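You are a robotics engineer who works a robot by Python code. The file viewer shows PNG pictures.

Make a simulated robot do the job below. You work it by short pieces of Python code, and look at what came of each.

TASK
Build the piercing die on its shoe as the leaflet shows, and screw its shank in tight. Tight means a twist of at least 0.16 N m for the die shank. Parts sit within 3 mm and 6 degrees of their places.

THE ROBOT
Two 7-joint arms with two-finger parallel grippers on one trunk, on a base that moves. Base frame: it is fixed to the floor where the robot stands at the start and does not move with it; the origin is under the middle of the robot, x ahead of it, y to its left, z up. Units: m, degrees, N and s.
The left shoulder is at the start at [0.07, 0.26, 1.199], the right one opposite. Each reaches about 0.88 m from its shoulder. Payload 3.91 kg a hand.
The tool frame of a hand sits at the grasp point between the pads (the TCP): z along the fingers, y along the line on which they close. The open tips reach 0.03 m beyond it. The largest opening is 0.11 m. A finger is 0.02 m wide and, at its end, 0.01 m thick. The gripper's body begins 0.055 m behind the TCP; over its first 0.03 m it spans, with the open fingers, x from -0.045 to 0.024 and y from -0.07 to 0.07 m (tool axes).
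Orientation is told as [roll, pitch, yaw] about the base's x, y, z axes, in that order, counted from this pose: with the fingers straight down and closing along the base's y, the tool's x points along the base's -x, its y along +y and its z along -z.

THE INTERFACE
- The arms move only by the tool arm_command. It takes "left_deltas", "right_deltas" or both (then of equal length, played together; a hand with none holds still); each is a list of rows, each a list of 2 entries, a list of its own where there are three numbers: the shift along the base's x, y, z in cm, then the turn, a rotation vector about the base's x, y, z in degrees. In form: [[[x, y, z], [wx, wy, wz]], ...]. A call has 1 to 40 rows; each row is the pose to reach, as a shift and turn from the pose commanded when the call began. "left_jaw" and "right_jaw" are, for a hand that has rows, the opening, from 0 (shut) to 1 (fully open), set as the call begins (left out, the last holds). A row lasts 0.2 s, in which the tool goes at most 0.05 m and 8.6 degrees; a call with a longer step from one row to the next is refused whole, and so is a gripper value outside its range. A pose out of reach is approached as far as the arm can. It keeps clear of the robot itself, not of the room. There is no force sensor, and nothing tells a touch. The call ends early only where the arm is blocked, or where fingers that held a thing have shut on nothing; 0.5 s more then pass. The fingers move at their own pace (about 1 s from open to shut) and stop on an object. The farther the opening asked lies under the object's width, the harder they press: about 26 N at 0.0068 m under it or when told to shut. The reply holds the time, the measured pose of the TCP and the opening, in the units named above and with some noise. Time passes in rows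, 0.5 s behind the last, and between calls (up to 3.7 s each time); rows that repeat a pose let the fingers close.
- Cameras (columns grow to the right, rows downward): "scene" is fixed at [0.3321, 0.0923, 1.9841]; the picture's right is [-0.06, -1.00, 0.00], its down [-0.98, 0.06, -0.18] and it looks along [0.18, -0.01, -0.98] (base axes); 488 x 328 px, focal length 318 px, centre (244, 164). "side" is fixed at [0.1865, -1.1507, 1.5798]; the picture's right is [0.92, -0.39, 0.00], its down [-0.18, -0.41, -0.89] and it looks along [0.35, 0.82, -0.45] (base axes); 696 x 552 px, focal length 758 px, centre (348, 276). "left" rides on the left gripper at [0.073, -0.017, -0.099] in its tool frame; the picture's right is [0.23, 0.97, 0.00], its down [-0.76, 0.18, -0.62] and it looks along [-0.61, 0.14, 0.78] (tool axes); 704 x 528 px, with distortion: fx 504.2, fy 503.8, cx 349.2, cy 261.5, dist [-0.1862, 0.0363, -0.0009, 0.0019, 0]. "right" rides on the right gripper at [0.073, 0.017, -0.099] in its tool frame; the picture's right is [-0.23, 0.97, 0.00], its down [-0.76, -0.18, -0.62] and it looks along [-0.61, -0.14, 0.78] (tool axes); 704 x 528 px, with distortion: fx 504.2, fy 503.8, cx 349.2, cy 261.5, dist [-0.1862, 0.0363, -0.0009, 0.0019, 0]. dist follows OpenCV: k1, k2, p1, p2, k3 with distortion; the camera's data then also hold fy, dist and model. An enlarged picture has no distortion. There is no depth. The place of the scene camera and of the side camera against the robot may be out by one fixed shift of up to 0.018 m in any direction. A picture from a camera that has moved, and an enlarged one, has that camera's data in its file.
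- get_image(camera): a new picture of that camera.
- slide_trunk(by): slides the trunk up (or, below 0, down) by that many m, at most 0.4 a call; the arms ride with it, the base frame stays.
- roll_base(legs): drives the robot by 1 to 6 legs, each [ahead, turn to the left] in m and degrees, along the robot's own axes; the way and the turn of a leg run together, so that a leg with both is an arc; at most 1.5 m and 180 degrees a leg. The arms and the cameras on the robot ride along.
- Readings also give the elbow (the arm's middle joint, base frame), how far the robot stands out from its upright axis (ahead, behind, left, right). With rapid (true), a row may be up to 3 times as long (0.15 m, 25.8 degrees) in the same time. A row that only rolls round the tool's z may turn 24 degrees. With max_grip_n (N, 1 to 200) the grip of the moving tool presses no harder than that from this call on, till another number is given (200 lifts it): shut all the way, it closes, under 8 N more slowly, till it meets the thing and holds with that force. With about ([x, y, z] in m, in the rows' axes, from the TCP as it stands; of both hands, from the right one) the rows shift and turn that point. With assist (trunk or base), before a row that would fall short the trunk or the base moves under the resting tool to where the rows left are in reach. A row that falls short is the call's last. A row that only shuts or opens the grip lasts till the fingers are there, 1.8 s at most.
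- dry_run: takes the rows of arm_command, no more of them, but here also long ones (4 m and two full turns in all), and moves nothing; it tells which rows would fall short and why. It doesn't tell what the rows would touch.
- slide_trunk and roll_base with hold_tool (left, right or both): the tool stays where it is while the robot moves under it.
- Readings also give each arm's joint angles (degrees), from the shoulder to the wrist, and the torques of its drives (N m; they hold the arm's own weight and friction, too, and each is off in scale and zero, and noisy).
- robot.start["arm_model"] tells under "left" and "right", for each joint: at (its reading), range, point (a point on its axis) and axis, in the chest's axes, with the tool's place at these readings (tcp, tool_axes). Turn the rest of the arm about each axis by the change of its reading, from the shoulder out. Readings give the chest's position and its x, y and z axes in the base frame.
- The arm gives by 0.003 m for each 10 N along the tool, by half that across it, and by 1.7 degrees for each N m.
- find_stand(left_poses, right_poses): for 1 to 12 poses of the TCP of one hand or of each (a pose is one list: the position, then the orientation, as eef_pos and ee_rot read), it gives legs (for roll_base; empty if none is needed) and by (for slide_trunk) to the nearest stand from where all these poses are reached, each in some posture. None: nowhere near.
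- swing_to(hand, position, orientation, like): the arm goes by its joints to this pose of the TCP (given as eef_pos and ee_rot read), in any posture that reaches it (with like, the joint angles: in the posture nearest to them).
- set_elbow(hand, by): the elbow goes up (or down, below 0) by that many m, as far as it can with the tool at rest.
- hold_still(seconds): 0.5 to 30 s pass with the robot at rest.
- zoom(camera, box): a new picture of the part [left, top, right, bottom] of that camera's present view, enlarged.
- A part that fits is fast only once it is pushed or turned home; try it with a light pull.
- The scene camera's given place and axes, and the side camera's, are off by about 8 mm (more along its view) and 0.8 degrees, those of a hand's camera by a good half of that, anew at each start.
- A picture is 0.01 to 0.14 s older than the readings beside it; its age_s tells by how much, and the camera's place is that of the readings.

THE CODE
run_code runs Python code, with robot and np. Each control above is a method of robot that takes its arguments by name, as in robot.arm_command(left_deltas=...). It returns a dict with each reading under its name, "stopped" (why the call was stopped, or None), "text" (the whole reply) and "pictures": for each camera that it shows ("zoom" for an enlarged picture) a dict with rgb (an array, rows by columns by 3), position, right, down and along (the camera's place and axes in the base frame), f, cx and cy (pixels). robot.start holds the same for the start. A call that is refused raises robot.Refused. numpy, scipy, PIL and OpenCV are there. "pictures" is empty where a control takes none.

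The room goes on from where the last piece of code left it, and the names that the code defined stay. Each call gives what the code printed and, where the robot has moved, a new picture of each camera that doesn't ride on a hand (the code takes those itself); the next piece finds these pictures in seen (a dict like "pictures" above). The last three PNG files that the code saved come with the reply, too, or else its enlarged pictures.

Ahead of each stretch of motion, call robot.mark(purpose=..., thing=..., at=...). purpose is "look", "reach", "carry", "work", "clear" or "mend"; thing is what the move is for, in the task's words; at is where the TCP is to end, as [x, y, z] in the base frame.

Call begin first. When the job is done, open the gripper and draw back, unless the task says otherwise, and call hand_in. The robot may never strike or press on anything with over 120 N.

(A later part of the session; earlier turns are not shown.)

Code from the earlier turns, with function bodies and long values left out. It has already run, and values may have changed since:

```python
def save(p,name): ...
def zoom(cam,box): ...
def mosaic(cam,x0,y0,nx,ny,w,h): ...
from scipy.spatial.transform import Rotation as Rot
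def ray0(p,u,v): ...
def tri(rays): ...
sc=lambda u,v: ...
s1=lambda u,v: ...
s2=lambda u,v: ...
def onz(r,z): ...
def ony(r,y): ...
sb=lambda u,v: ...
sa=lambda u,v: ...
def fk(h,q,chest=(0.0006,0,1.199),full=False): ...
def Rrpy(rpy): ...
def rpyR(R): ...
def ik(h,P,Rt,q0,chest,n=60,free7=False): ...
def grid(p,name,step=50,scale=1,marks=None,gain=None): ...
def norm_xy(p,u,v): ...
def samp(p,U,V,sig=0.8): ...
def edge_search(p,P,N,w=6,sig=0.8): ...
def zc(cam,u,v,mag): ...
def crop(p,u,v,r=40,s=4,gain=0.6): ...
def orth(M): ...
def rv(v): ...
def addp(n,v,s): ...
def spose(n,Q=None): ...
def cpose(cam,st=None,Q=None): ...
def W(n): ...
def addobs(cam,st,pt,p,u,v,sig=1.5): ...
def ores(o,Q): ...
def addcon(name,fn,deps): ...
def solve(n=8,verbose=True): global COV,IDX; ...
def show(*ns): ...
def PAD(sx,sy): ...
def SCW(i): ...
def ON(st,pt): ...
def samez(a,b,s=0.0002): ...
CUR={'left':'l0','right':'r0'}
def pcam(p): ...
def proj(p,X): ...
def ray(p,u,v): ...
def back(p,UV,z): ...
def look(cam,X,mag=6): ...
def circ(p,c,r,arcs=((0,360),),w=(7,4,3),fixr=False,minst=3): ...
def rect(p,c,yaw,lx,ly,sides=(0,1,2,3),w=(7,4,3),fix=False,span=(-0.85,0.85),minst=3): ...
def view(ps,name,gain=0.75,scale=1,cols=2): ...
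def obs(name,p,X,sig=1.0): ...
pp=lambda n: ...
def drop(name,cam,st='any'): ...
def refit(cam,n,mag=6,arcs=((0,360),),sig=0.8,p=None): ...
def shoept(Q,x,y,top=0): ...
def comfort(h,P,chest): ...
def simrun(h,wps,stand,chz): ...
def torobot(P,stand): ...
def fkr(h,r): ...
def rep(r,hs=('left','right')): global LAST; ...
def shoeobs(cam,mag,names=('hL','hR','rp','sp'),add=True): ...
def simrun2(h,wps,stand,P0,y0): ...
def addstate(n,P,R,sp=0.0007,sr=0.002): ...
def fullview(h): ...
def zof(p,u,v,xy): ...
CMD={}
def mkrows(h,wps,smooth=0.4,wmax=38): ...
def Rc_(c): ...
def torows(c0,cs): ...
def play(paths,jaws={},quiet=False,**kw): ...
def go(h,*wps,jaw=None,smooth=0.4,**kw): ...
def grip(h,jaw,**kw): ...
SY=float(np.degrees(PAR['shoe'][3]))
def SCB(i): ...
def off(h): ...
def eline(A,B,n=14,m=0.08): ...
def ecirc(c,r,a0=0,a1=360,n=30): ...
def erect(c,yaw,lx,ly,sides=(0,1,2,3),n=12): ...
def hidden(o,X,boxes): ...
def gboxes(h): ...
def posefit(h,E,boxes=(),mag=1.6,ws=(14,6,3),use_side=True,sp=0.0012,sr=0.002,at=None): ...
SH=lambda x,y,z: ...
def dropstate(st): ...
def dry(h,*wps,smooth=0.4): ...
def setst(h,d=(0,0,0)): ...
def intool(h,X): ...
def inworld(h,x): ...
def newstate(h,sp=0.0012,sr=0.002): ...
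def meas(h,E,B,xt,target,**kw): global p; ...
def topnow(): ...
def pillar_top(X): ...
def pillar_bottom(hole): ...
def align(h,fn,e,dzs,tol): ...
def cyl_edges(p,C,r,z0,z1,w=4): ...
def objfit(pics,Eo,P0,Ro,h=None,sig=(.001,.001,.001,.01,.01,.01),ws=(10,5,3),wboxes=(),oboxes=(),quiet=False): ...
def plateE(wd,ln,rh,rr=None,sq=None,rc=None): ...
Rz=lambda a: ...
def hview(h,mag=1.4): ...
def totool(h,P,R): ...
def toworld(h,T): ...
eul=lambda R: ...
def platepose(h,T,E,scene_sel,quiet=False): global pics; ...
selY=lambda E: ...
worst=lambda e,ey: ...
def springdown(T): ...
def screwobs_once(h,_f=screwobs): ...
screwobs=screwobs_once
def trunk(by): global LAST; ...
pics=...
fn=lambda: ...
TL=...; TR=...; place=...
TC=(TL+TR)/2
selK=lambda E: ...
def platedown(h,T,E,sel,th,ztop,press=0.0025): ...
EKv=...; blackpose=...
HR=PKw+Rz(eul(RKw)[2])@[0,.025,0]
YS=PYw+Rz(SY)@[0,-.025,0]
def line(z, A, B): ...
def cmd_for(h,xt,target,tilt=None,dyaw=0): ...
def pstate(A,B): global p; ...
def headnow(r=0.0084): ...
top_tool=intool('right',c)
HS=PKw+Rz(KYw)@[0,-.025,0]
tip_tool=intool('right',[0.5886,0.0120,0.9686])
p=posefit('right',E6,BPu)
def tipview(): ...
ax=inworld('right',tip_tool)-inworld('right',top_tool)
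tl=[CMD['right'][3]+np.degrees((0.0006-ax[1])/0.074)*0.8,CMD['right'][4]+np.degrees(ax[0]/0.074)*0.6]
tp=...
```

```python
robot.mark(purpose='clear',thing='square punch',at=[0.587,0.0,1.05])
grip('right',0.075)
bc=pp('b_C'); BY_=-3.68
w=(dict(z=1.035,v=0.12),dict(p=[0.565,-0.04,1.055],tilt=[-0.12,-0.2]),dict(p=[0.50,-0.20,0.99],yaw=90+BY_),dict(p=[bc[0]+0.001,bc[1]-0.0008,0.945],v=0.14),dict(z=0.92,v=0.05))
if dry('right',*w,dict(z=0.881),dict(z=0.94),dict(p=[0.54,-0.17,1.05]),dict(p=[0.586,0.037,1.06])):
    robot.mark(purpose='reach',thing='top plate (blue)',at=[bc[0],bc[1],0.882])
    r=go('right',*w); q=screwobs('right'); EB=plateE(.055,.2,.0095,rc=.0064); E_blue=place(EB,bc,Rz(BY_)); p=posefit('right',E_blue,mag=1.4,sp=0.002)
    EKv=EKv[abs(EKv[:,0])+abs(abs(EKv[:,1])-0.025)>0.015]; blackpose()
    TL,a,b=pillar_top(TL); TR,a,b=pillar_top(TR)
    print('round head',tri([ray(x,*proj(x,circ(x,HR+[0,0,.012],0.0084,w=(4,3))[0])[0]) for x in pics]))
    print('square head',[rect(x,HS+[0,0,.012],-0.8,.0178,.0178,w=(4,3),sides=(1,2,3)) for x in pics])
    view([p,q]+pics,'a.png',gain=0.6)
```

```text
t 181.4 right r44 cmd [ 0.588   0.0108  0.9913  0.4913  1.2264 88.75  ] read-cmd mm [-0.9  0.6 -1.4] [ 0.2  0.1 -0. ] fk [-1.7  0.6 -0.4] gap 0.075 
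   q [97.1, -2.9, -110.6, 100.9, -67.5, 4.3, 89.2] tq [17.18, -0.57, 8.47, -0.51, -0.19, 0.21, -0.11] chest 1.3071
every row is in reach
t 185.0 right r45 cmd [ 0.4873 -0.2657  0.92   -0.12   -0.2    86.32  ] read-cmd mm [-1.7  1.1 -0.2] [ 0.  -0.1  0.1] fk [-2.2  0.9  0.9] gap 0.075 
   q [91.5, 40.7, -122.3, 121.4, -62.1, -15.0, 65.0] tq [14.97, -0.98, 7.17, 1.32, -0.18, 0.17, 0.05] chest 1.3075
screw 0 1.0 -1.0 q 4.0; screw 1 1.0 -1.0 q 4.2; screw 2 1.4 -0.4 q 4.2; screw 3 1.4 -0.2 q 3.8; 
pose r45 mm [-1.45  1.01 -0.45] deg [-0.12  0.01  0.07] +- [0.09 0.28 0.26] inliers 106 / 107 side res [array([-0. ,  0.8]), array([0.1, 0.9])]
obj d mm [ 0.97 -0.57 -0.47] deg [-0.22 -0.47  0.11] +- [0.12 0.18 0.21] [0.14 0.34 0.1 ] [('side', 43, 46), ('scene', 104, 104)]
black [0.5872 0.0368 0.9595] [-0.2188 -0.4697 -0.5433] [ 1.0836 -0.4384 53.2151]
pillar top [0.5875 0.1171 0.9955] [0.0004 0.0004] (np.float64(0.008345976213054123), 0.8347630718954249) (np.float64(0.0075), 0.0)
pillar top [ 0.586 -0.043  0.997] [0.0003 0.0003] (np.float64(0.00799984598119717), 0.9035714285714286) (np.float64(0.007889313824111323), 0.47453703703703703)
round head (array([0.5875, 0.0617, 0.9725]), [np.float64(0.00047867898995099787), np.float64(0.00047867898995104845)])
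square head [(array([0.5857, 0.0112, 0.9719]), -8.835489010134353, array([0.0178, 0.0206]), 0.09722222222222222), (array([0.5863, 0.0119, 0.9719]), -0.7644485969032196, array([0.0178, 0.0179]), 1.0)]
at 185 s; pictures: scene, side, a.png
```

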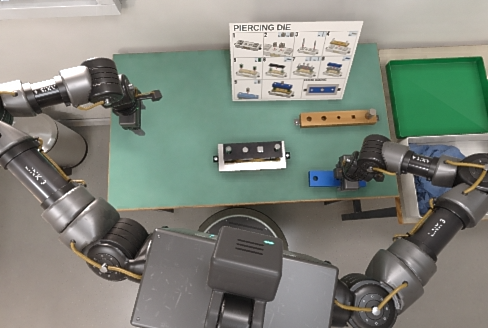

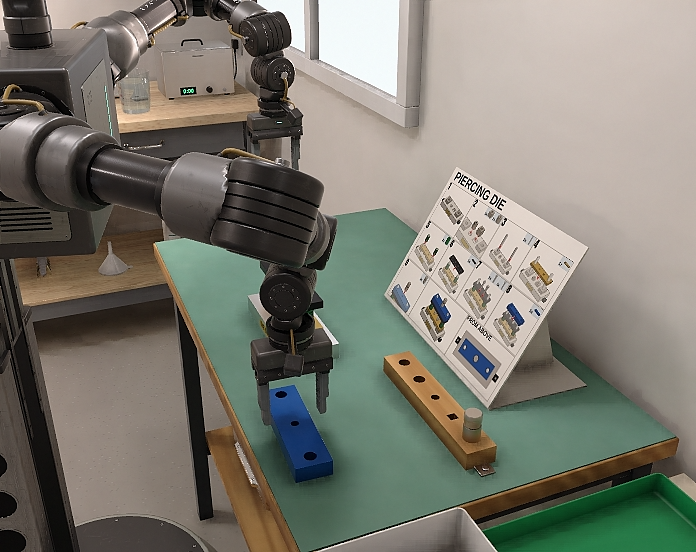

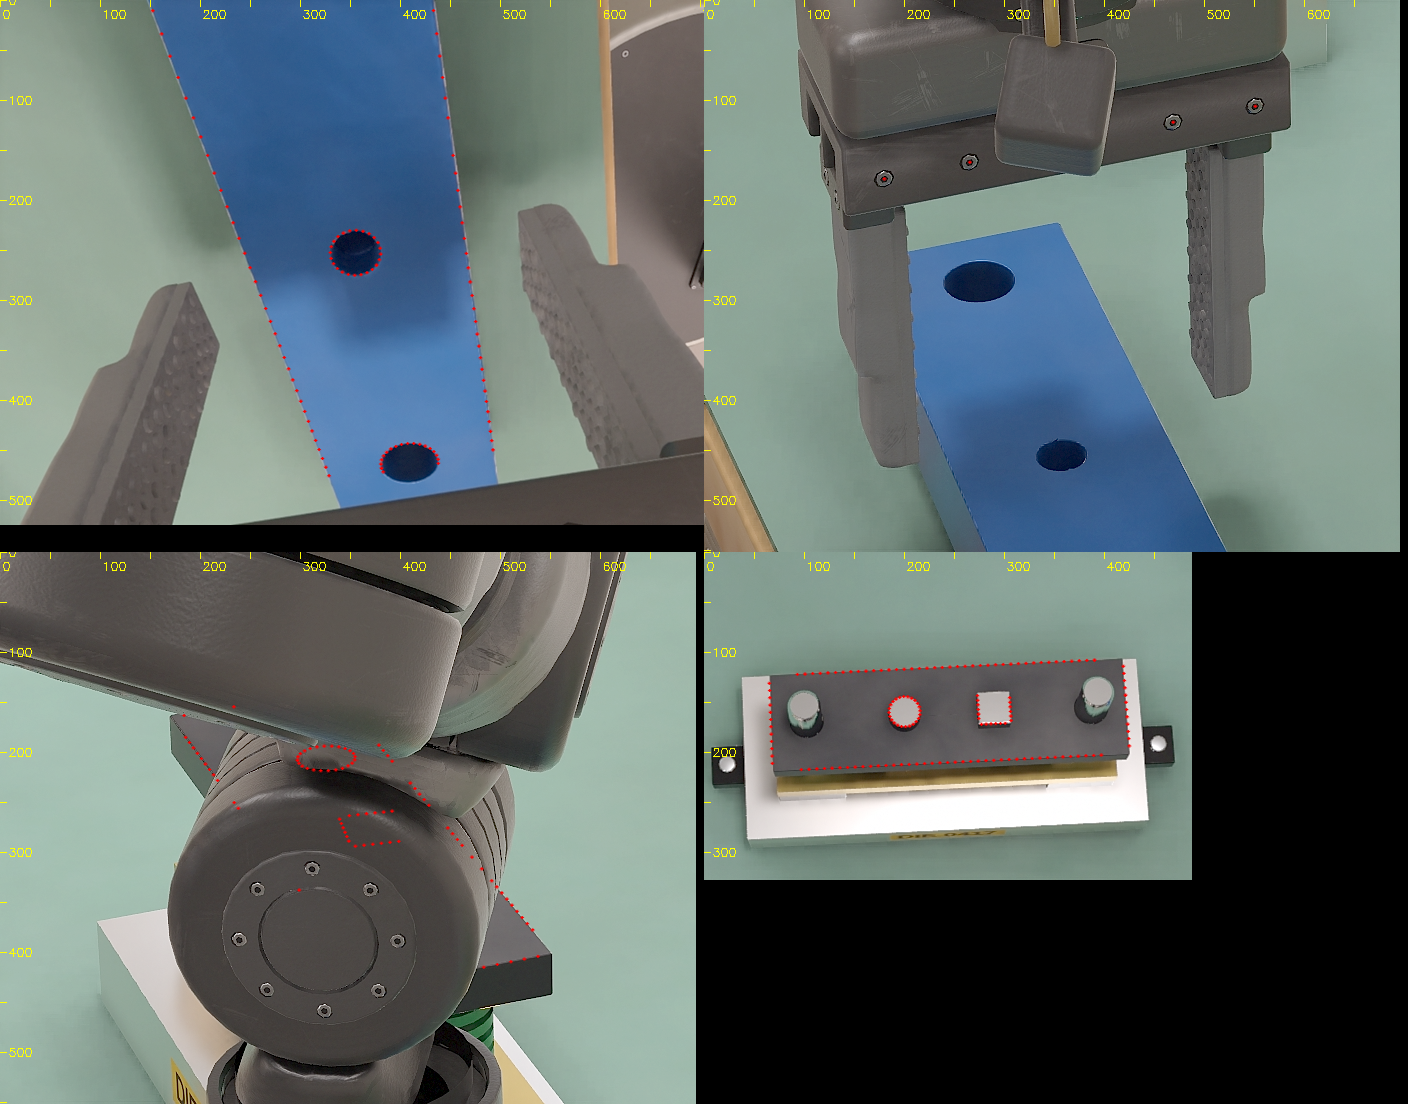

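```python
a=look('scene',TC)
TL=circ(a,[0.5872,0.1174,0.9953],0.008,w=(4,2))[0]; TR=circ(a,[0.5854,-0.0427,0.9953],0.008,w=(4,2))[0]; print(TL,TR)
TL=TL-[0.0002,0,0];TR=TR-[0.0002,0,0]
TC=(TL+TR)/2; PYAW=float(np.degrees(np.arctan2((TL-TR)[1],(TL-TR)[0])))-90; print(TC,PYAW)
r=go('right',dict(d=[0.0004,-0.0002,-0.018],v=0.07),dict(z=0.883,v=0.04)); r=grip('right',0)
screwobs('right'); p=posefit('right',E_blue,mag=1.4)
a=hview('right'); Pw,Rw=objfit([a],EB,bc,Rz(BY_),'right',sig=(.002,.002,.0005,.002,.002,.01)); TB=totool('right',Pw,Rw); print(TB[0],eul(Rw))
robot.mark(purpose='carry',thing='top plate (blue)',at=[TC[0],TC[1],0.993])
r=go('right',dict(d=[0.004,0.004,0.04],v=0.08))
a=hview('right'); Pw,Rw=objfit([a],EB,*toworld('right',TB),'right',sig=(.002,.002,.001,.02,.02,.01)); T2=totool('right',Pw,Rw); print(T2[0],eul(Rw))
if np.linalg.norm(T2[0]-TB[0])<0.0015 and abs(eul(Rw)[:2]).max()<2:
    yaw=CMD['right'][5]+PYAW-eul(Rw)[2]; print(yaw)
    w=(dict(p=[0.525,-0.22,1.04],v=0.16),dict(p=[0.555,-0.12,1.062],yaw=yaw,v=0.16),dict(p=[TC[0]-0.003,TC[1]-0.02,1.058],v=0.15),dict(p=[TC[0]+0.001,TC[1]-0.001,1.05],v=0.05),dict(z=1.036,v=0.03))
    if dry('right',*w):
        r=go('right',*w); q=screwobs('right')
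        selB=lambda E:((E[:,1]>0.068))|((E[:,1]<-0.04)&(E[:,0]<0.005))
        e,ey=platepose('right',TB,EB,selB)
        view(pics,'a.png',scale=1.4,gain=0.6)
```

```text
[0.588  0.1171 0.9953] [ 0.5867 -0.0432  0.9953]
[0.5872 0.037  0.9953] -0.4492942899649819
t 186.6 right r46 cmd [ 0.4877 -0.2659  0.883  -0.12   -0.2    86.32  ] read-cmd mm [-1.2  2.  -2.5] [ 0.  -0.1  0.1] fk [-2.2  1.6 -0. ] gap 0.075 
   q [86.1, 39.8, -122.7, 116.8, -59.0, -18.2, 61.3] tq [15.24, 0.05, 6.82, 2.65, -0.14, 0.12, -0.04] chest 1.3075
t 187.6 right r47 cmd [ 0.4877 -0.2659  0.883  -0.12   -0.2    86.32  ] read-cmd mm [-0.8  1.7 -2.5] [ 0.   0.1 -0. ] fk [-1.4  1.8  0.1] gap 0.0562 
   q [86.1, 39.8, -122.6, 116.6, -59.0, -17.9, 61.1] tq [15.47, -1.01, 7.03, 1.54, -0.19, 0.11, 0.08] chest 1.3075
screw 0 -2.8 4.4 q 4.1; screw 1 -2.8 4.6 q 4.3; screw 2 -2.8 4.8 q 4.1; screw 3 -3.0 4.6 q 4.3; 
pose r47 mm [-1.33  1.48 -1.58] deg [-0.04  0.02  0.04] +- [0.1  0.26 0.26] inliers 52 / 56 side res [array([-0.1,  0.6]), array([-0.1,  0.4])]
obj d mm [-0.12 -0.24  0.53] deg [-0.03 -0.   -0.14] +- [0.1  0.22 0.26] [0.11 0.11 0.12] [('right', 44, 55)]
[0.0007 0.0002 0.006 ] [-0.0272 -0.0055 -3.8174]
t 189.1 right r48 cmd [ 0.4917 -0.2619  0.923  -0.12   -0.2    86.32  ] read-cmd mm [-2.4 -0.3 -1.5] [ 0.   0.1 -0. ] fk [-2.6 -0.1 -1. ] gap 0.0562 
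   q [91.0, 40.3, -120.7, 121.1, -63.3, -14.4, 65.5] tq [16.61, -0.89, 8.58, 2.15, -0.12, 0.09, -0.01] chest 1.3065
obj d mm [ 0.1   0.07 -0.15] deg [-0.12  0.06  0.02] +- [0.11 0.3  0.38] [0.43 0.82 0.16] [('right', 53, 56)]
[0.0006 0.0001 0.0061] [-0.112   0.0221 -3.8368]
89.70746729874429
every row is in reach
t 193.1 right r49 cmd [ 0.5882  0.036   1.036  -0.12   -0.2    89.7075] read-cmd mm [-3.6  0.1 -1.6] [ 0.1 -0.1  0.2] fk [-2.4  0.1 -1.1] gap 0.0562 
   q [102.6, -6.1, -107.3, 102.2, -69.3, 8.1, 92.9] tq [18.6, 0.43, 9.57, -2.38, -0.12, 0.15, -0.09] chest 1.3063
screw 0 -0.8 2.2 q 4.0; screw 1 -0.4 2.4 q 4.4; screw 2 -0.6 2.6 q 3.7; screw 3 -0.4 2.8 q 3.6; 
obj d mm [ 0.    0.59 -1.48] deg [ 0.13 -0.26  0.19] +- [0.08 0.13 0.09] [0.05 0.16 0.06] [('side', 138, 138), ('scene', 82, 82)]
plate err mm [-2.16 -1.1  32.69] tilt [ 0.14 -0.28] yaw err 0.17
at 193 s; pictures: scene, side, a.png
```

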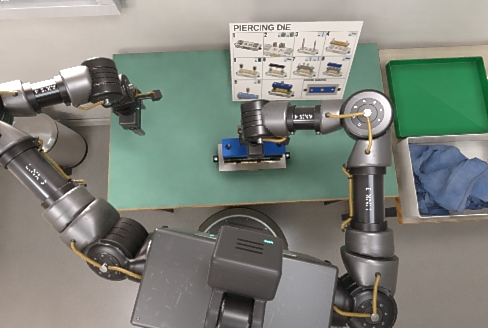

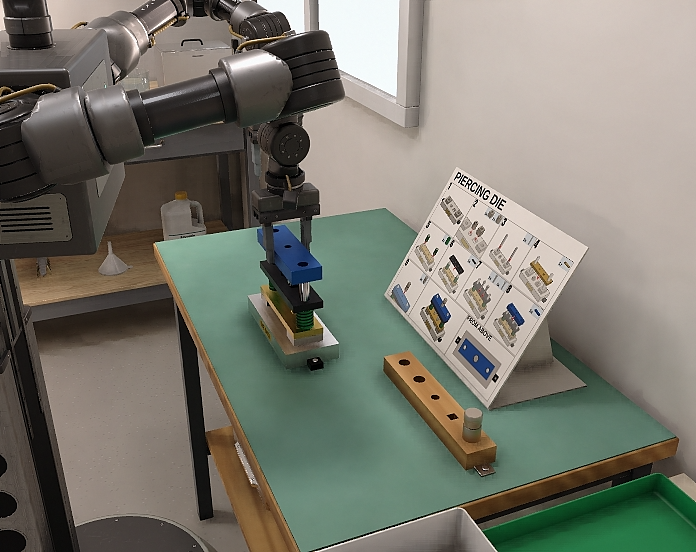

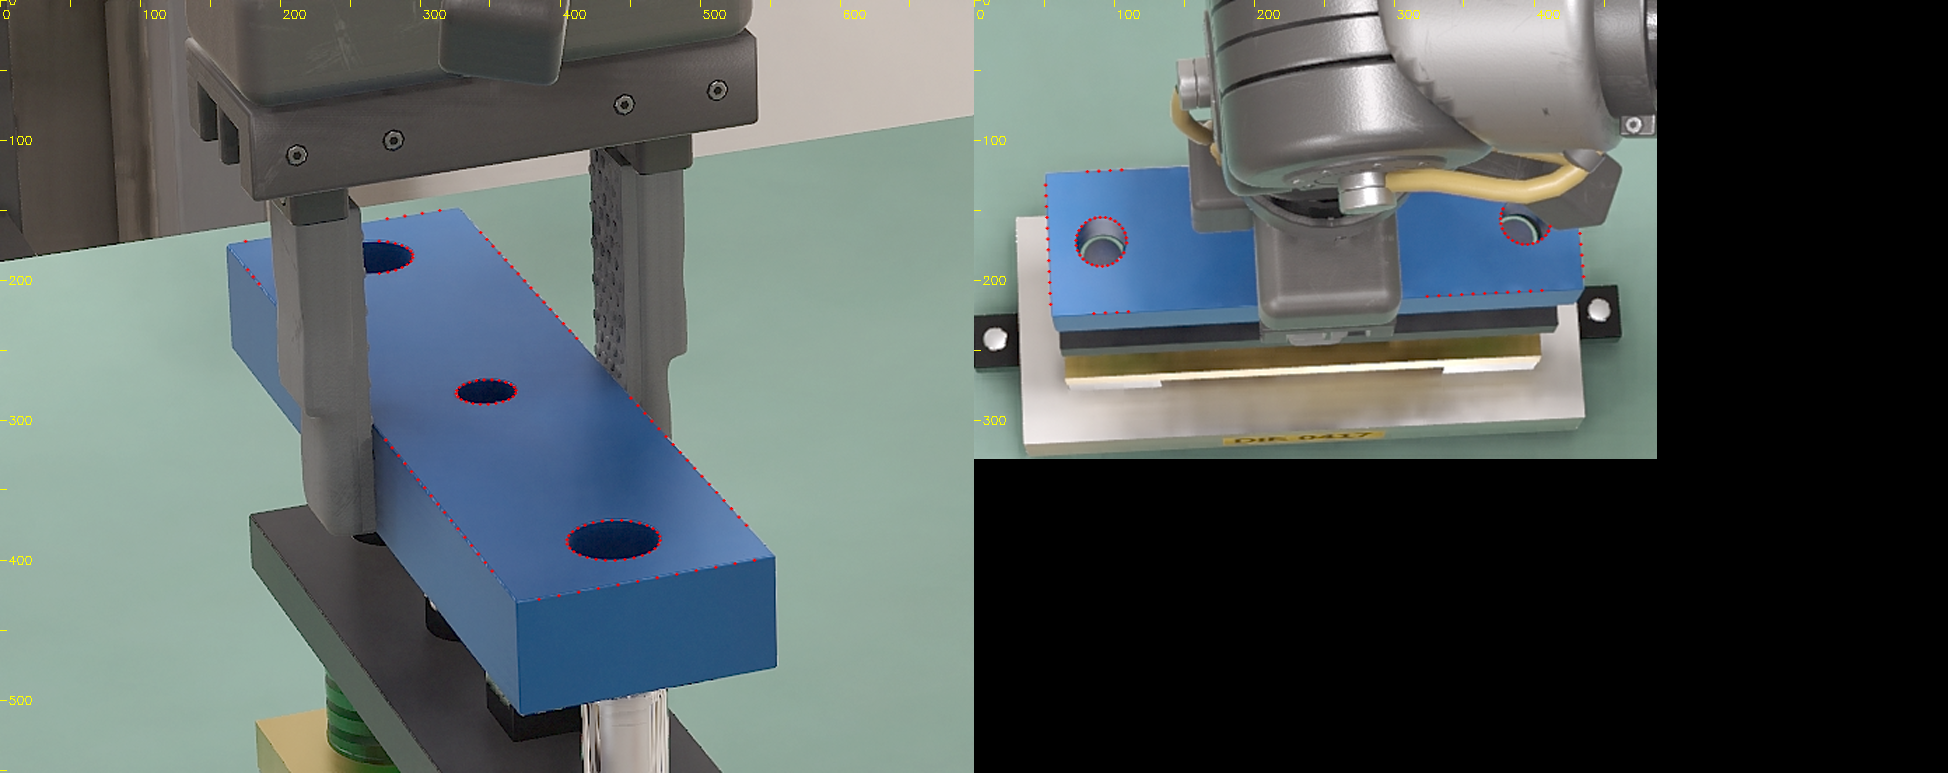

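```python
th=0.025
go('right',dict(d=[-e[0],-e[1]*0.8,-(e[2]-th-0.0025)],dyaw=-ey*0.7,tilt=[-0.2,-0.05],v=0.015),dict(t=0.2),smooth=0.1); e,ey=platepose('right',TB,EB,selB)
if worst(e,ey)<0.0012:
    go('right',dict(d=[-e[0]*.6,-e[1]*.6,-0.001],dyaw=-ey*0.6,t=0.2),dict(d=[0,0,-0.0075],v=0.015),smooth=0.1); e,ey=platepose('right',TB,EB,selB)
    if e[2]-th<-0.004:
        go('right',dict(d=[-e[0]*.7-0.0003,-e[1]*.7,0.9675+th-(TC[2]+e[2])],dyaw=-ey*0.6-0.1,v=0.025),smooth=0.2); e,ey=platepose('right',TB,EB,selB); print('bottom',TC[2]+e[2]-th)
        if TC[2]+e[2]-th<0.970:
            go('right',dict(d=[0,0,0.9575+th-(TC[2]+e[2])],v=0.02),smooth=0.2); e,ey=platepose('right',TB,EB,selB); print('bottom',TC[2]+e[2]-th)
view(pics,'a.png',scale=1.4,gain=0.6)
```

```text
t 194.0 right r50 cmd [ 0.5903  0.0368  1.0308 -0.2    -0.05   89.59  ] read-cmd mm [-2.  -0.8 -1.7] [ 0.2 -0.2  0.3] fk [-1.6 -0.3 -0.2] gap 0.0562 
   q [102.1, -6.3, -107.7, 101.3, -69.1, 7.8, 92.2] tq [18.92, 0.08, 9.82, -2.06, -0.19, 0.18, -0.05] chest 1.3063
obj d mm [-0.63  0.22 -1.24] deg [ 0.23 -0.3   0.26] +- [0.08 0.13 0.09] [0.05 0.16 0.06] [('side', 136, 137), ('scene', 81, 82)]
plate err mm [ 0.55 -0.87 27.91] tilt [ 0.15 -0.17] yaw err 0.12
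t 195.3 right r51 cmd [ 0.59    0.0374  1.0223 -0.2    -0.05   89.5175] read-cmd mm [-2.8  0.7 -1.6] [ 0.1 -0.2  0.3] fk [-2.2 -0.1  0.1] gap 0.0562 
   q [101.2, -6.7, -108.3, 100.9, -68.9, 7.0, 92.2] tq [18.44, 0.15, 11.15, -1.67, 0.23, 0.06, -0.04] chest 1.3063
obj d mm [-0.08  0.29 -0.77] deg [ 0.13 -0.28  0.26] +- [0.08 0.13 0.09] [0.05 0.17 0.06] [('side', 137, 138), ('scene', 82, 82)]
plate err mm [ 0.1   0.08 19.96] tilt [ 0.06 -0.15] yaw err 0.05
t 196.9 right r52 cmd [ 0.5896  0.0373  0.9996 -0.2    -0.05   89.3867] read-cmd mm [-1.8 -1.  -1.6] [ 0.1 -0.1  0.2] fk [-1.7  0.5 -1.4] gap 0.0562 
   q [98.4, -7.2, -110.1, 99.3, -67.9, 4.8, 91.1] tq [19.46, 0.01, 10.11, -1.28, 0.03, -0.09, -0.12] chest 1.3063
obj d mm [-0.33  0.59 -1.83] deg [ 0.1  -0.19  0.29] +- [0.09 0.15 0.11] [0.06 0.17 0.07] [('side', 125, 126), ('scene', 71, 79)]
plate err mm [ 0.2   0.09 -4.15] tilt [ 0.02 -0.06] yaw err -0.06
bottom 0.9661461821510184
t 197.8 right r53 cmd [ 0.5896  0.0373  0.9909 -0.2    -0.05   89.3867] read-cmd mm [-2.2 -0.6  1.6] [-0.  -0.   0.2] fk [-2.   1.8  1.8] gap 0.0562 
   q [97.8, -7.4, -110.5, 98.8, -67.8, 4.5, 90.8] tq [18.04, 0.04, 9.22, -1.39, -0.03, -0.11, -0.07] chest 1.3059
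obj d mm [-0.    0.27 -0.55] deg [ 0.08 -0.2   0.21] +- [0.09 0.16 0.11] [0.06 0.17 0.07] [('side', 126, 131), ('scene', 77, 80)]
plate err mm [ 0.16  0.12 -9.24] tilt [-0.   -0.07] yaw err -0.13
bottom 0.9610576572816077
at 198 s; pictures: scene, side, a.png
```

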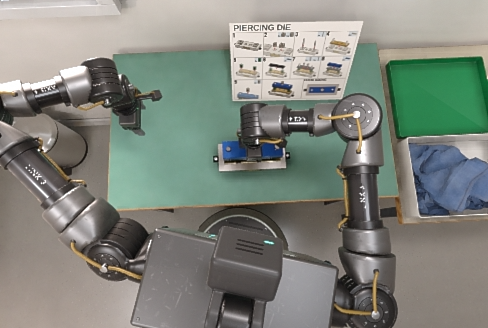

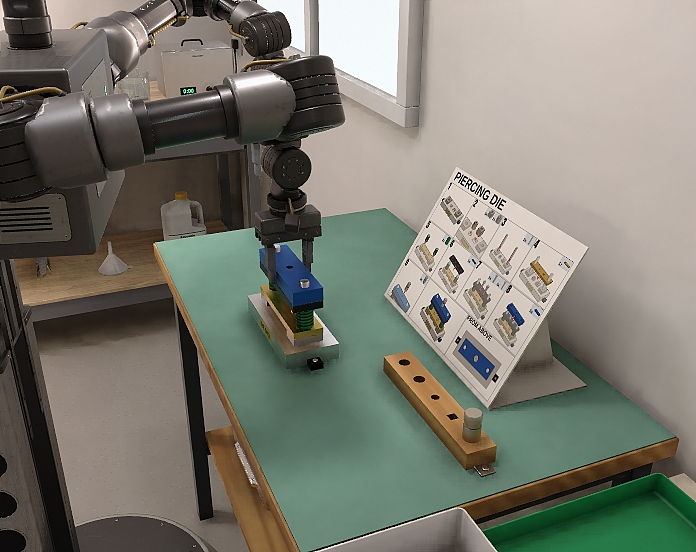

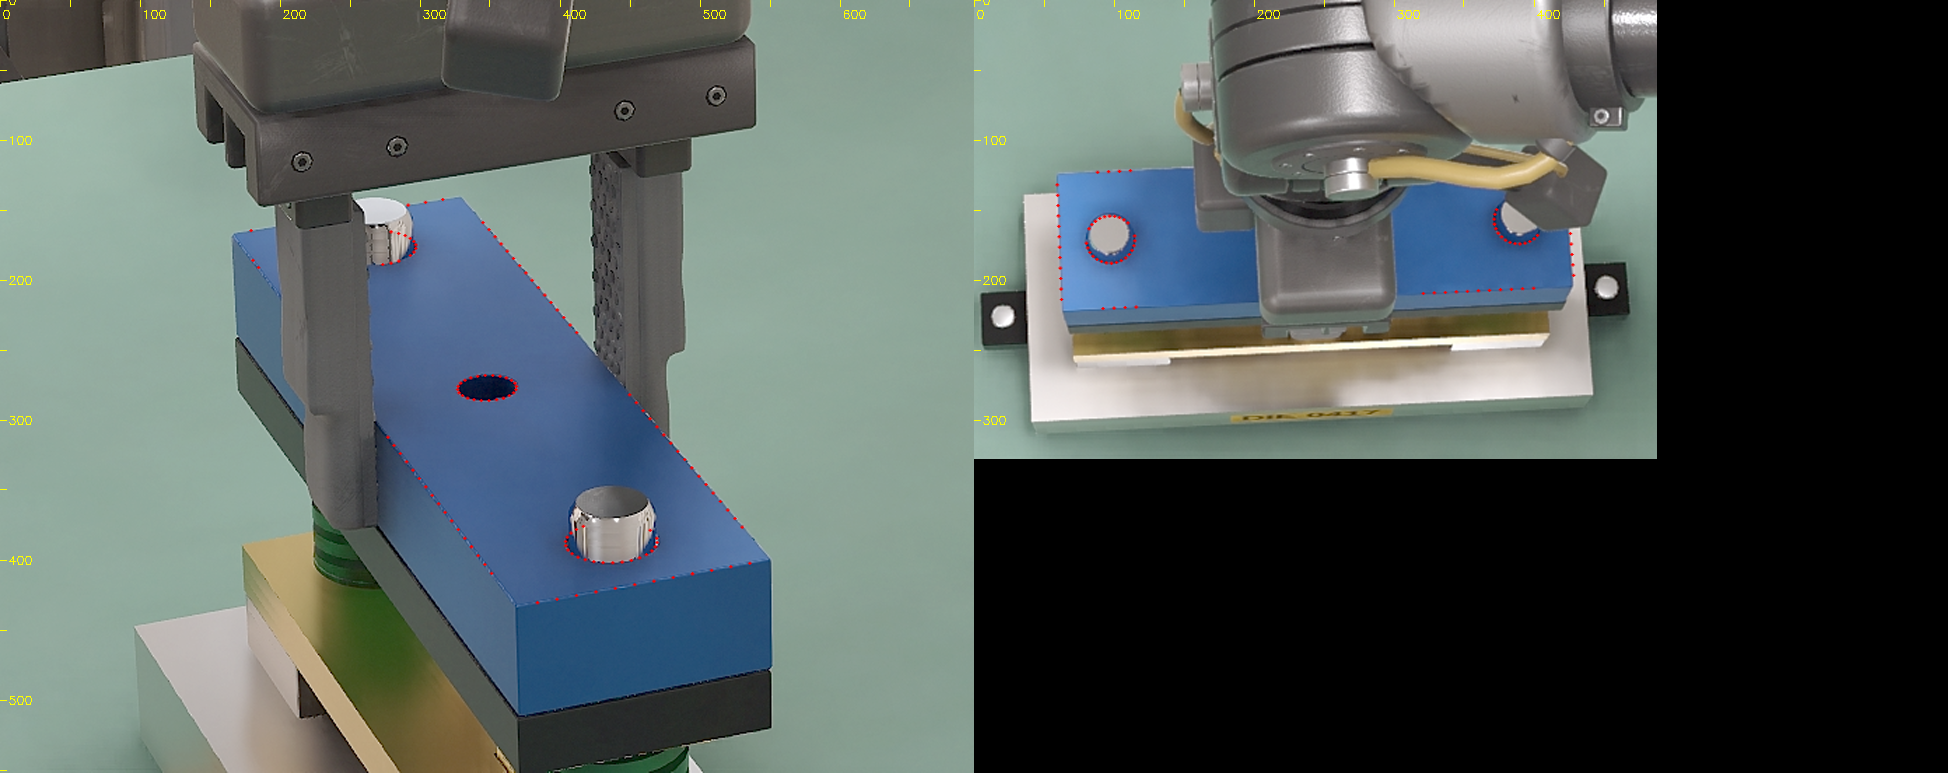

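```python
s=look('side',pp('sh')-[0,0,0.02]); t=pp('sh'); c=circ(s,t,0.012); print(c,cyl_edges(s,t,0.014,0.884,0.897,w=6)); cb=circ(s,np.r_[t[:2],0.879],0.014,((170,300),),fixr=True,w=(10,5,3)); print('foot z',zof(s,*proj(s,cb[0])[0],t))
robot.mark(purpose='clear',thing='top plate (blue)',at=[0.589,0.03,1.05])
go('right',dict(d=[0,0,0.002]),jaw=0.072,smooth=0)
w=(dict(z=1.04,v=0.12),dict(p=[0.61,-0.05,1.06],yaw=125,tilt=[-0.15,-0.15]),dict(p=[0.695,-0.36,1.02],yaw=235),dict(p=[t[0]+0.001,t[1]-0.001,0.985],yaw=265),dict(z=0.965,v=0.05))
if dry('right',*w,dict(z=0.915),dict(z=0.96),dict(p=[0.66,-0.2,1.06],yaw=295),dict(p=[0.587,0.037,1.05],yaw=343)):
    robot.mark(purpose='reach',thing='die shank',at=[t[0],t[1],0.916])
    r=go('right',*w); q=screwobs('right'); p=posefit('right',ecirc(t,0.012,n=48),mag=1.6,sp=0.002)
    EBv=EB[abs(abs(EB[:,1])-0.08)+abs(EB[:,0])>0.015]
    def bluepose():
        global PBw,RBw,pics
        pics=[look('side',SH(0,0,0.986)),look('scene',SH(0,0,0.986))]; PBw,RBw=objfit(pics,EBv,np.r_[TC[:2],0.986],Rz(SY)); print('blue',PBw,eul(RBw))
    bluepose(); view([p,q]+pics,'a.png',gain=0.6)
```

```text
(array([ 0.7117, -0.4038,  0.9243]), np.float64(0.012012311975450381), 0.9315068493150684) ('lateral mm', np.float64(-0.046924481380504646), 'radius', np.float64(13.44858432309417))
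foot z 0.8785527620747342
t 198.5 right r54 cmd [ 0.5896  0.0373  0.9929 -0.2    -0.05   89.3867] read-cmd mm [-1.5  1.6  0.2] [-0.  -0.   0.2] fk [-1.4  3.3  0.7] gap 0.072 
   q [97.9, -7.5, -110.4, 98.7, -67.8, 4.6, 90.8] tq [17.12, 0.01, 8.59, -0.62, -0.2, 0.23, 0.01] chest 1.3058
right hand would fall short: row 16, 17, 18, 19, 20, 21, 22 (row 16: joint 5, 7 at its end (1 is at the shoulder); short by 0.005 m and 17.0 degrees; another posture of the arm reaches the last pose; with assist the robot looks for a place from which the rows are in reach)
at 199 s; pictures: scene, side, 661_zoom.png
```

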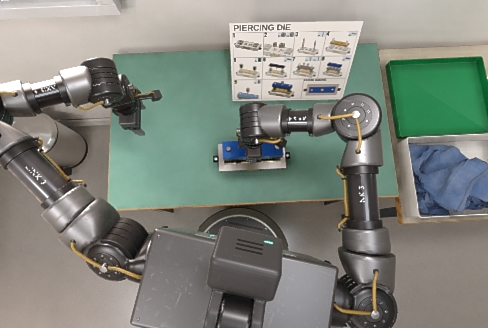

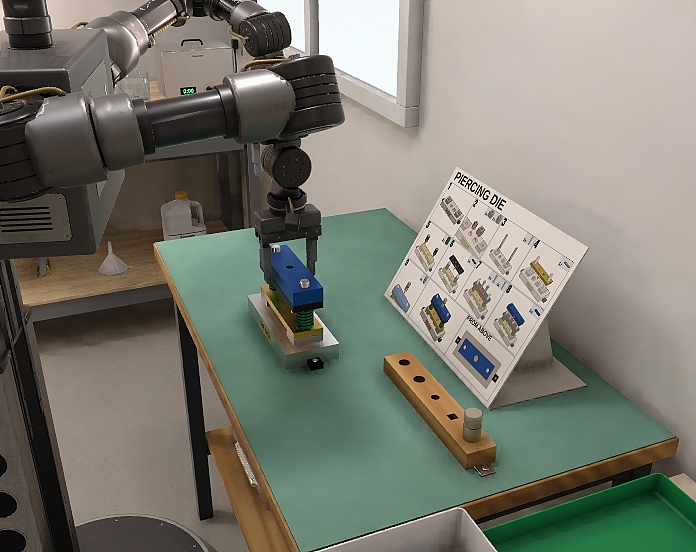

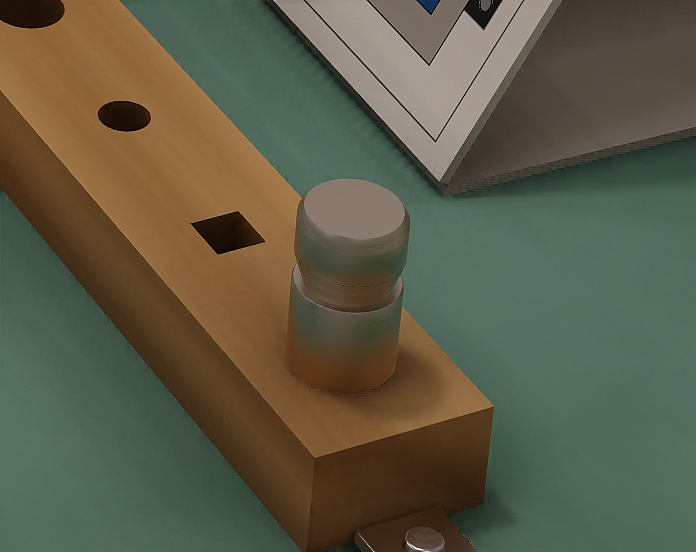

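```python
w=(dict(z=1.04,v=0.12),dict(p=[0.61,-0.05,1.06],yaw=115,tilt=[-0.15,-0.15]),dict(p=[0.695,-0.36,1.02],yaw=200),dict(p=[t[0]+0.001,t[1]-0.001,0.985],yaw=215),dict(z=0.965,v=0.05))
if dry('right',*w,dict(z=0.915),dict(z=0.96),dict(p=[0.66,-0.2,1.06],yaw=275),dict(p=[0.587,0.037,1.05],yaw=340)):
    robot.mark(purpose='reach',thing='die shank',at=[t[0],t[1],0.916])
    r=go('right',*w); p=posefit('right',ecirc(t,0.012,n=48),mag=1.6,sp=0.0015); q=look('side',t+[0,0,0.03],4)
    EBv=EB[abs(abs(EB[:,1])-0.08)+abs(EB[:,0])>0.015]
    def bluepose():
        global PBw,RBw,pics
        pics=[look('side',SH(0,0,0.986)),look('scene',SH(0,0,0.986))]; PBw,RBw=objfit(pics,EBv,np.r_[TC[:2],0.986],Rz(SY)); print('blue',PBw,eul(RBw))
    bluepose(); view([p,q]+pics,'a.png',gain=0.6)
```

```text
right hand would fall short: row 16, 17, 18, 19, 20, 21 (row 16: joint 5, 7 at its end (1 is at the shoulder); short by 0.01 m and 54.0 degrees; another posture of the arm reaches the last pose; with assist the robot looks for a place from which the rows are in reach)
at 199 s; pictures: scene, side
```

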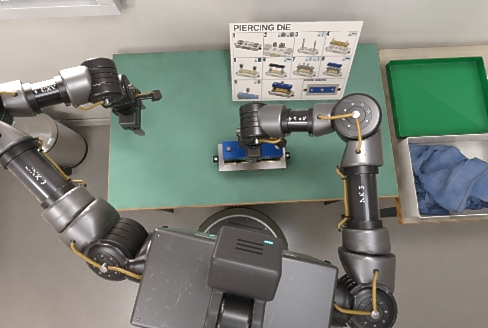

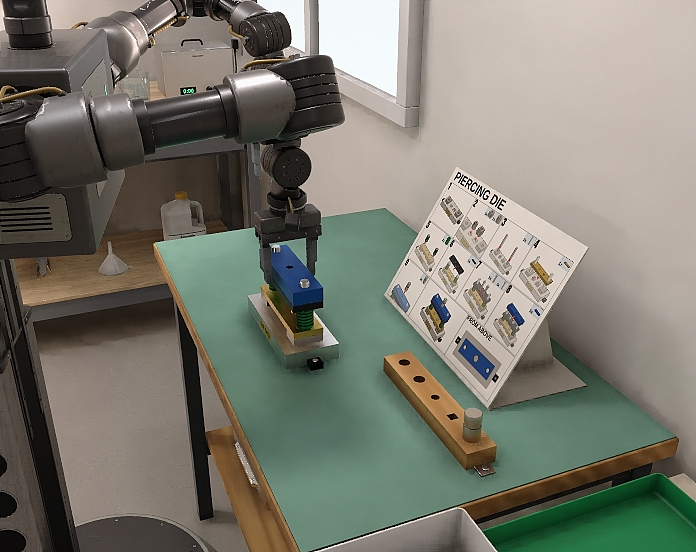

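```python
def torows(c0,cs):
    out=[]
    for c in cs:
        v=Rot.from_matrix(Rc_(c)@Rc_(c0).T).as_rotvec(degrees=True); n=np.linalg.norm(v)
        if n>1e-6:
            v2=v*(n-360)/n
            if abs(v2[2]-(c[5]-c0[5]))<abs(v[2]-(c[5]-c0[5])) and abs(c[5]-c0[5])>170: v=v2
        out.append([[float(x) for x in (c[:3]-c0[:3])*100],[float(x) for x in v]])
    return out
if dry('right',*w,dict(z=0.915),dict(z=0.96),dict(p=[0.66,-0.2,1.06],yaw=275),dict(p=[0.587,0.037,1.05],yaw=340)):
    robot.mark(purpose='reach',thing='die shank',at=[t[0],t[1],0.916])
    r=go('right',*w); p=posefit('right',ecirc(t,0.012,n=48),mag=1.6,sp=0.0015); q=look('side',t+[0,0,0.03],4)
    EBv=EB[abs(abs(EB[:,1])-0.08)+abs(EB[:,0])>0.015]
    def bluepose():
        global PBw,RBw,pics
        pics=[look('side',SH(0,0,0.986)),look('scene',SH(0,0,0.986))]; PBw,RBw=objfit(pics,EBv,np.r_[TC[:2],0.986],Rz(SY)); print('blue',PBw,eul(RBw))
    bluepose(); view([p,q]+pics,'a.png',gain=0.6)
```

```text
every row is in reach
t 203.5 right r55 cmd [  0.7127  -0.4048   0.965   -0.15    -0.15   215.    ] read-cmd mm [-0.7 -0.   0.7] [-0.2 -0.1 -0. ] fk [-0.5  0.7  0.9] gap 0.072 
   q [93.8, 22.6, -127.8, 50.9, -62.3, 24.4, -106.9] tq [21.39, -0.68, 5.28, -3.69, -0.03, 0.05, 0.0] chest 1.3058
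pose r55 mm [-0.84  0.73  0.52] deg [0. 0. 0.] +- [0.33 0.18 0.62] inliers 48 / 48 side res []
obj d mm [ 0.22  0.28 -0.08] deg [ 0.   -0.45  0.13] +- [0.07 0.14 0.11] [0.07 0.18 0.07] [('side', 125, 125), ('scene', 128, 128)]
blue [0.5874 0.0372 0.9859] [ 0.0063 -0.4454 -0.526 ]
at 204 s; pictures: scene, side, a.png
```

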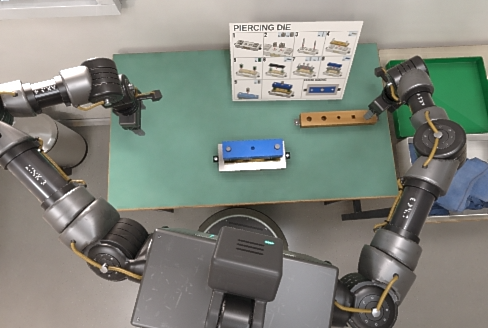

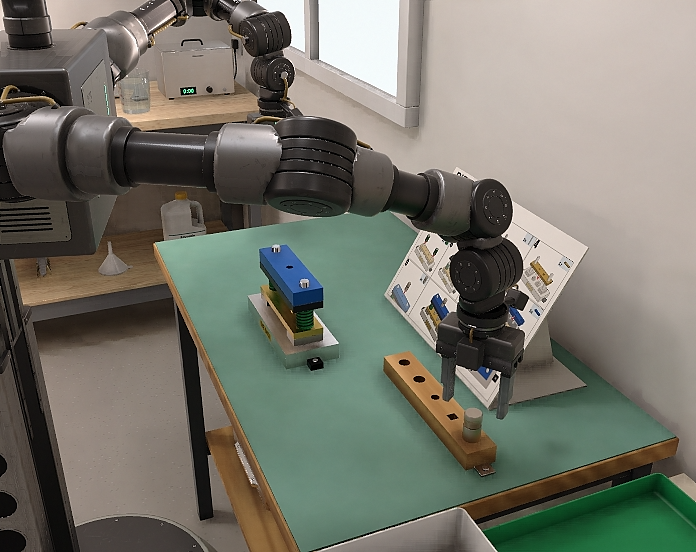

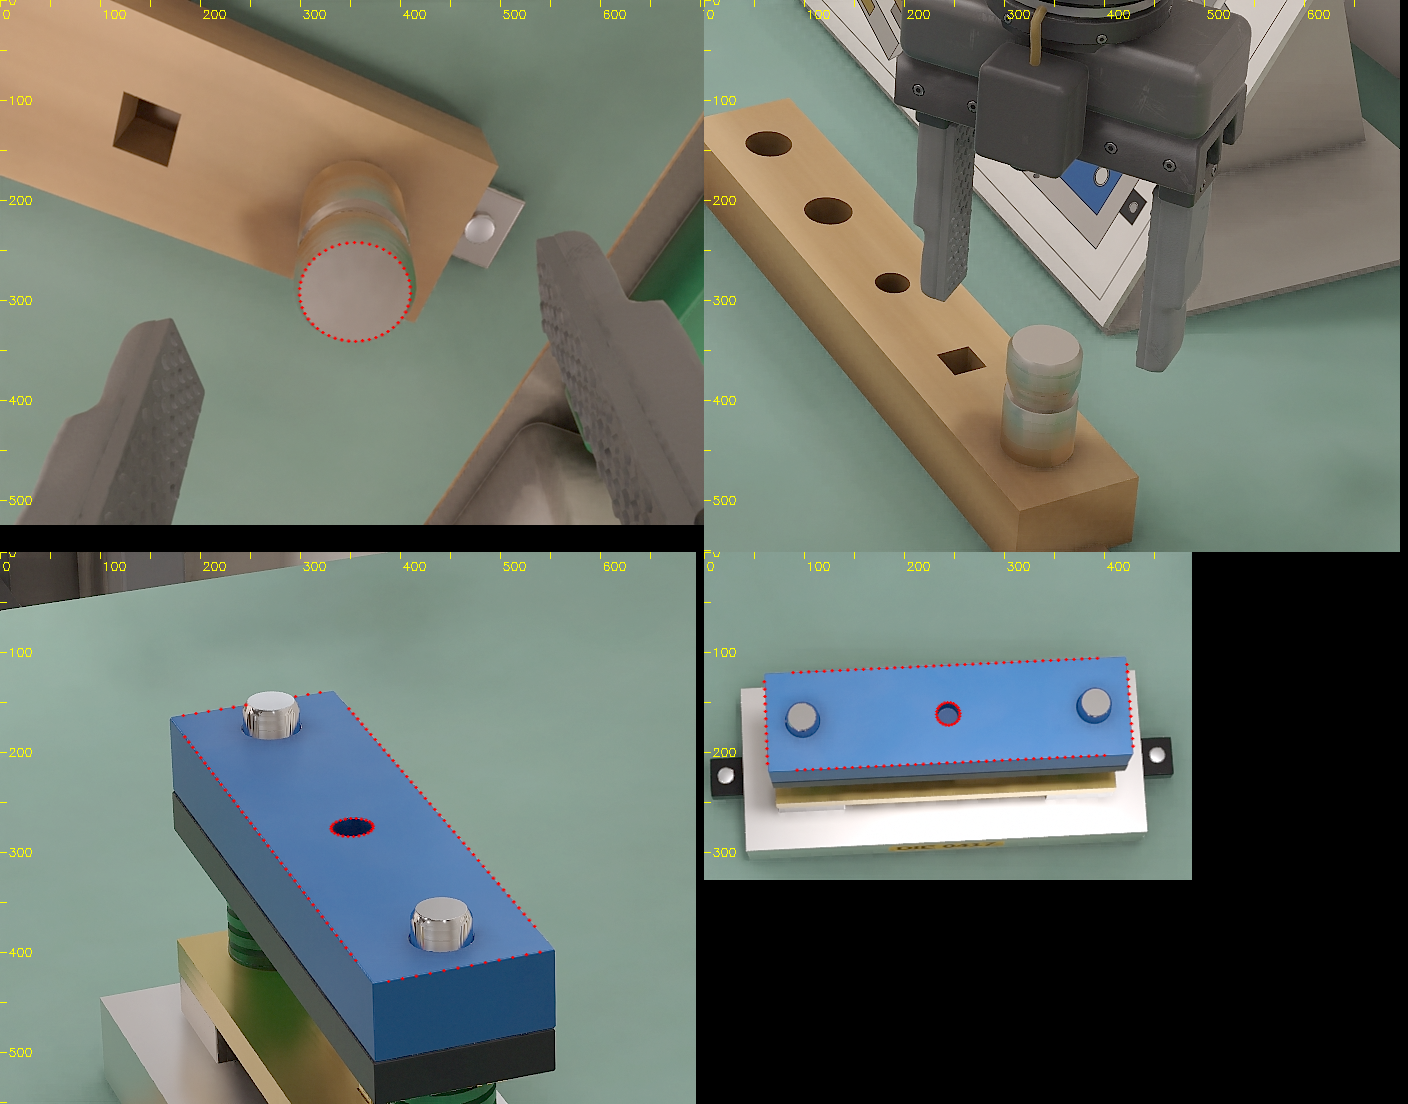

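```python
r=go('right',dict(d=[-0.0002,0.0003,-0.02],v=0.07),dict(z=0.914,v=0.06),jaw=0.045)
p=posefit('right',ecirc(t,0.012,n=48),mag=1.6,sp=0.0012); xo=intool('right',t); print(xo)
if abs(xo[0])>0.0007:
    d=t-spose(CUR['right'])[0]; go('right',dict(d=[d[0]*.7,d[1]*.7,0],t=0.2),smooth=0)
r=grip('right',0); setst('right',off('right')*[1,1,0])
a=look('right',t,2); c,r_,qq=circ(a,t,0.012,w=(14,6,3)); top_tool=intool('right',c); print(top_tool,r_,qq)
robot.mark(purpose='carry',thing='die shank',at=[PBw[0],PBw[1],1.03])
w=(dict(z=0.945,v=0.07),dict(p=[0.68,-0.27,1.045],yaw=255),dict(p=[0.63,-0.06,1.075],yaw=312),dict(p=[PBw[0]+0.008,PBw[1]-0.008,1.07],yaw=340),dict(p=[PBw[0]+0.0015,PBw[1]-0.001,1.06],v=0.05),dict(z=1.043,v=0.03))
r=go('right',*w)
E7=np.vstack([place(EBv,PBw,RBw),ecirc(np.r_[TL[:2],0.9953],.0075),ecirc(np.r_[TR[:2],0.9953],.0075)]); BSh=[([-.014,-.014,-.012],[.014,.014,.037]),([-.006,-.006,.03],[.006,.006,.047])]
p=posefit('right',E7,BSh,mag=1.1)
s=look('side',PBw+[0,0,0.02]); T0=inworld('right',top_tool); s['mk']=list(proj(s,[T0,T0-[0,0,0.0457],T0-[0,0,0.0557]])); print(T0-PBw)
view([a,p,s,look('right',PBw+[0,0,0.01],4)],'a.png',gain=0.6)
```

```text
t 205.2 right r56 cmd [  0.7125  -0.4045   0.914   -0.15    -0.15   215.    ] read-cmd mm [-2.8  0.5 -0.3] [-0.2 -0.1 -0. ] fk [-1.3  0.2 -1.6] gap 0.045 
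   q [86.5, 20.8, -124.9, 43.7, -60.8, 22.4, -110.3] tq [21.22, -1.32, 4.02, -4.22, -0.08, 0.24, -0.01] chest 1.3057
pose r56 mm [-2.03  1.05  0.05] deg [-0.01  0.01  0.  ] +- [0.29 0.15 0.37] inliers 48 / 48 side res []
[ 0.0008  0.001  -0.0102]
t 205.7 right r57 cmd [  0.7134  -0.4047   0.914   -0.15    -0.15   215.    ] read-cmd mm [-2.4  0.   0.5] [-0.2 -0.1 -0. ] fk [-1.6 -0.4 -1.4] gap 0.045 
   q [86.5, 20.7, -125.1, 43.4, -60.7, 22.6, -110.4] tq [21.11, -1.11, 4.45, -3.94, -0.1, 0.2, 0.01] chest 1.3056
t 206.6 right r58 cmd [  0.7134  -0.4047   0.914   -0.15    -0.15   215.    ] read-cmd mm [-1.9  0.7 -0.5] [-0.2  0.   0. ] fk [-1.5  0.5 -2.1] gap 0.0263 
   q [86.4, 20.5, -125.2, 43.2, -60.7, 22.7, -110.4] tq [21.36, -1.16, 4.27, -3.98, -0.06, 0.15, 0.01] chest 1.3057
[ 0.0001 -0.     -0.0103] 0.012003981431914994 0.9583333333333334
t 212.2 right r59 cmd [  0.5889   0.0362   1.043   -0.15    -0.15   340.    ] read-cmd mm [-2.2  0.6 -1.5] [-0.2 -0.2  0.1] fk [-2.1  1.  -2.7] gap 0.0263 
   q [108.0, -7.9, -113.0, 102.9, -61.7, 11.7, -155.3] tq [17.46, 0.81, 7.92, -3.19, -0.19, 0.19, 0.04] chest 1.3054
pose r59 mm [-2.91  1.02 -0.86] deg [-0.04  0.    0.11] +- [0.17 0.21 0.23] inliers 107 / 129 side res []
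[-0.0015  0.0001  0.0665]
at 212 s; pictures: scene, side, a.png
```

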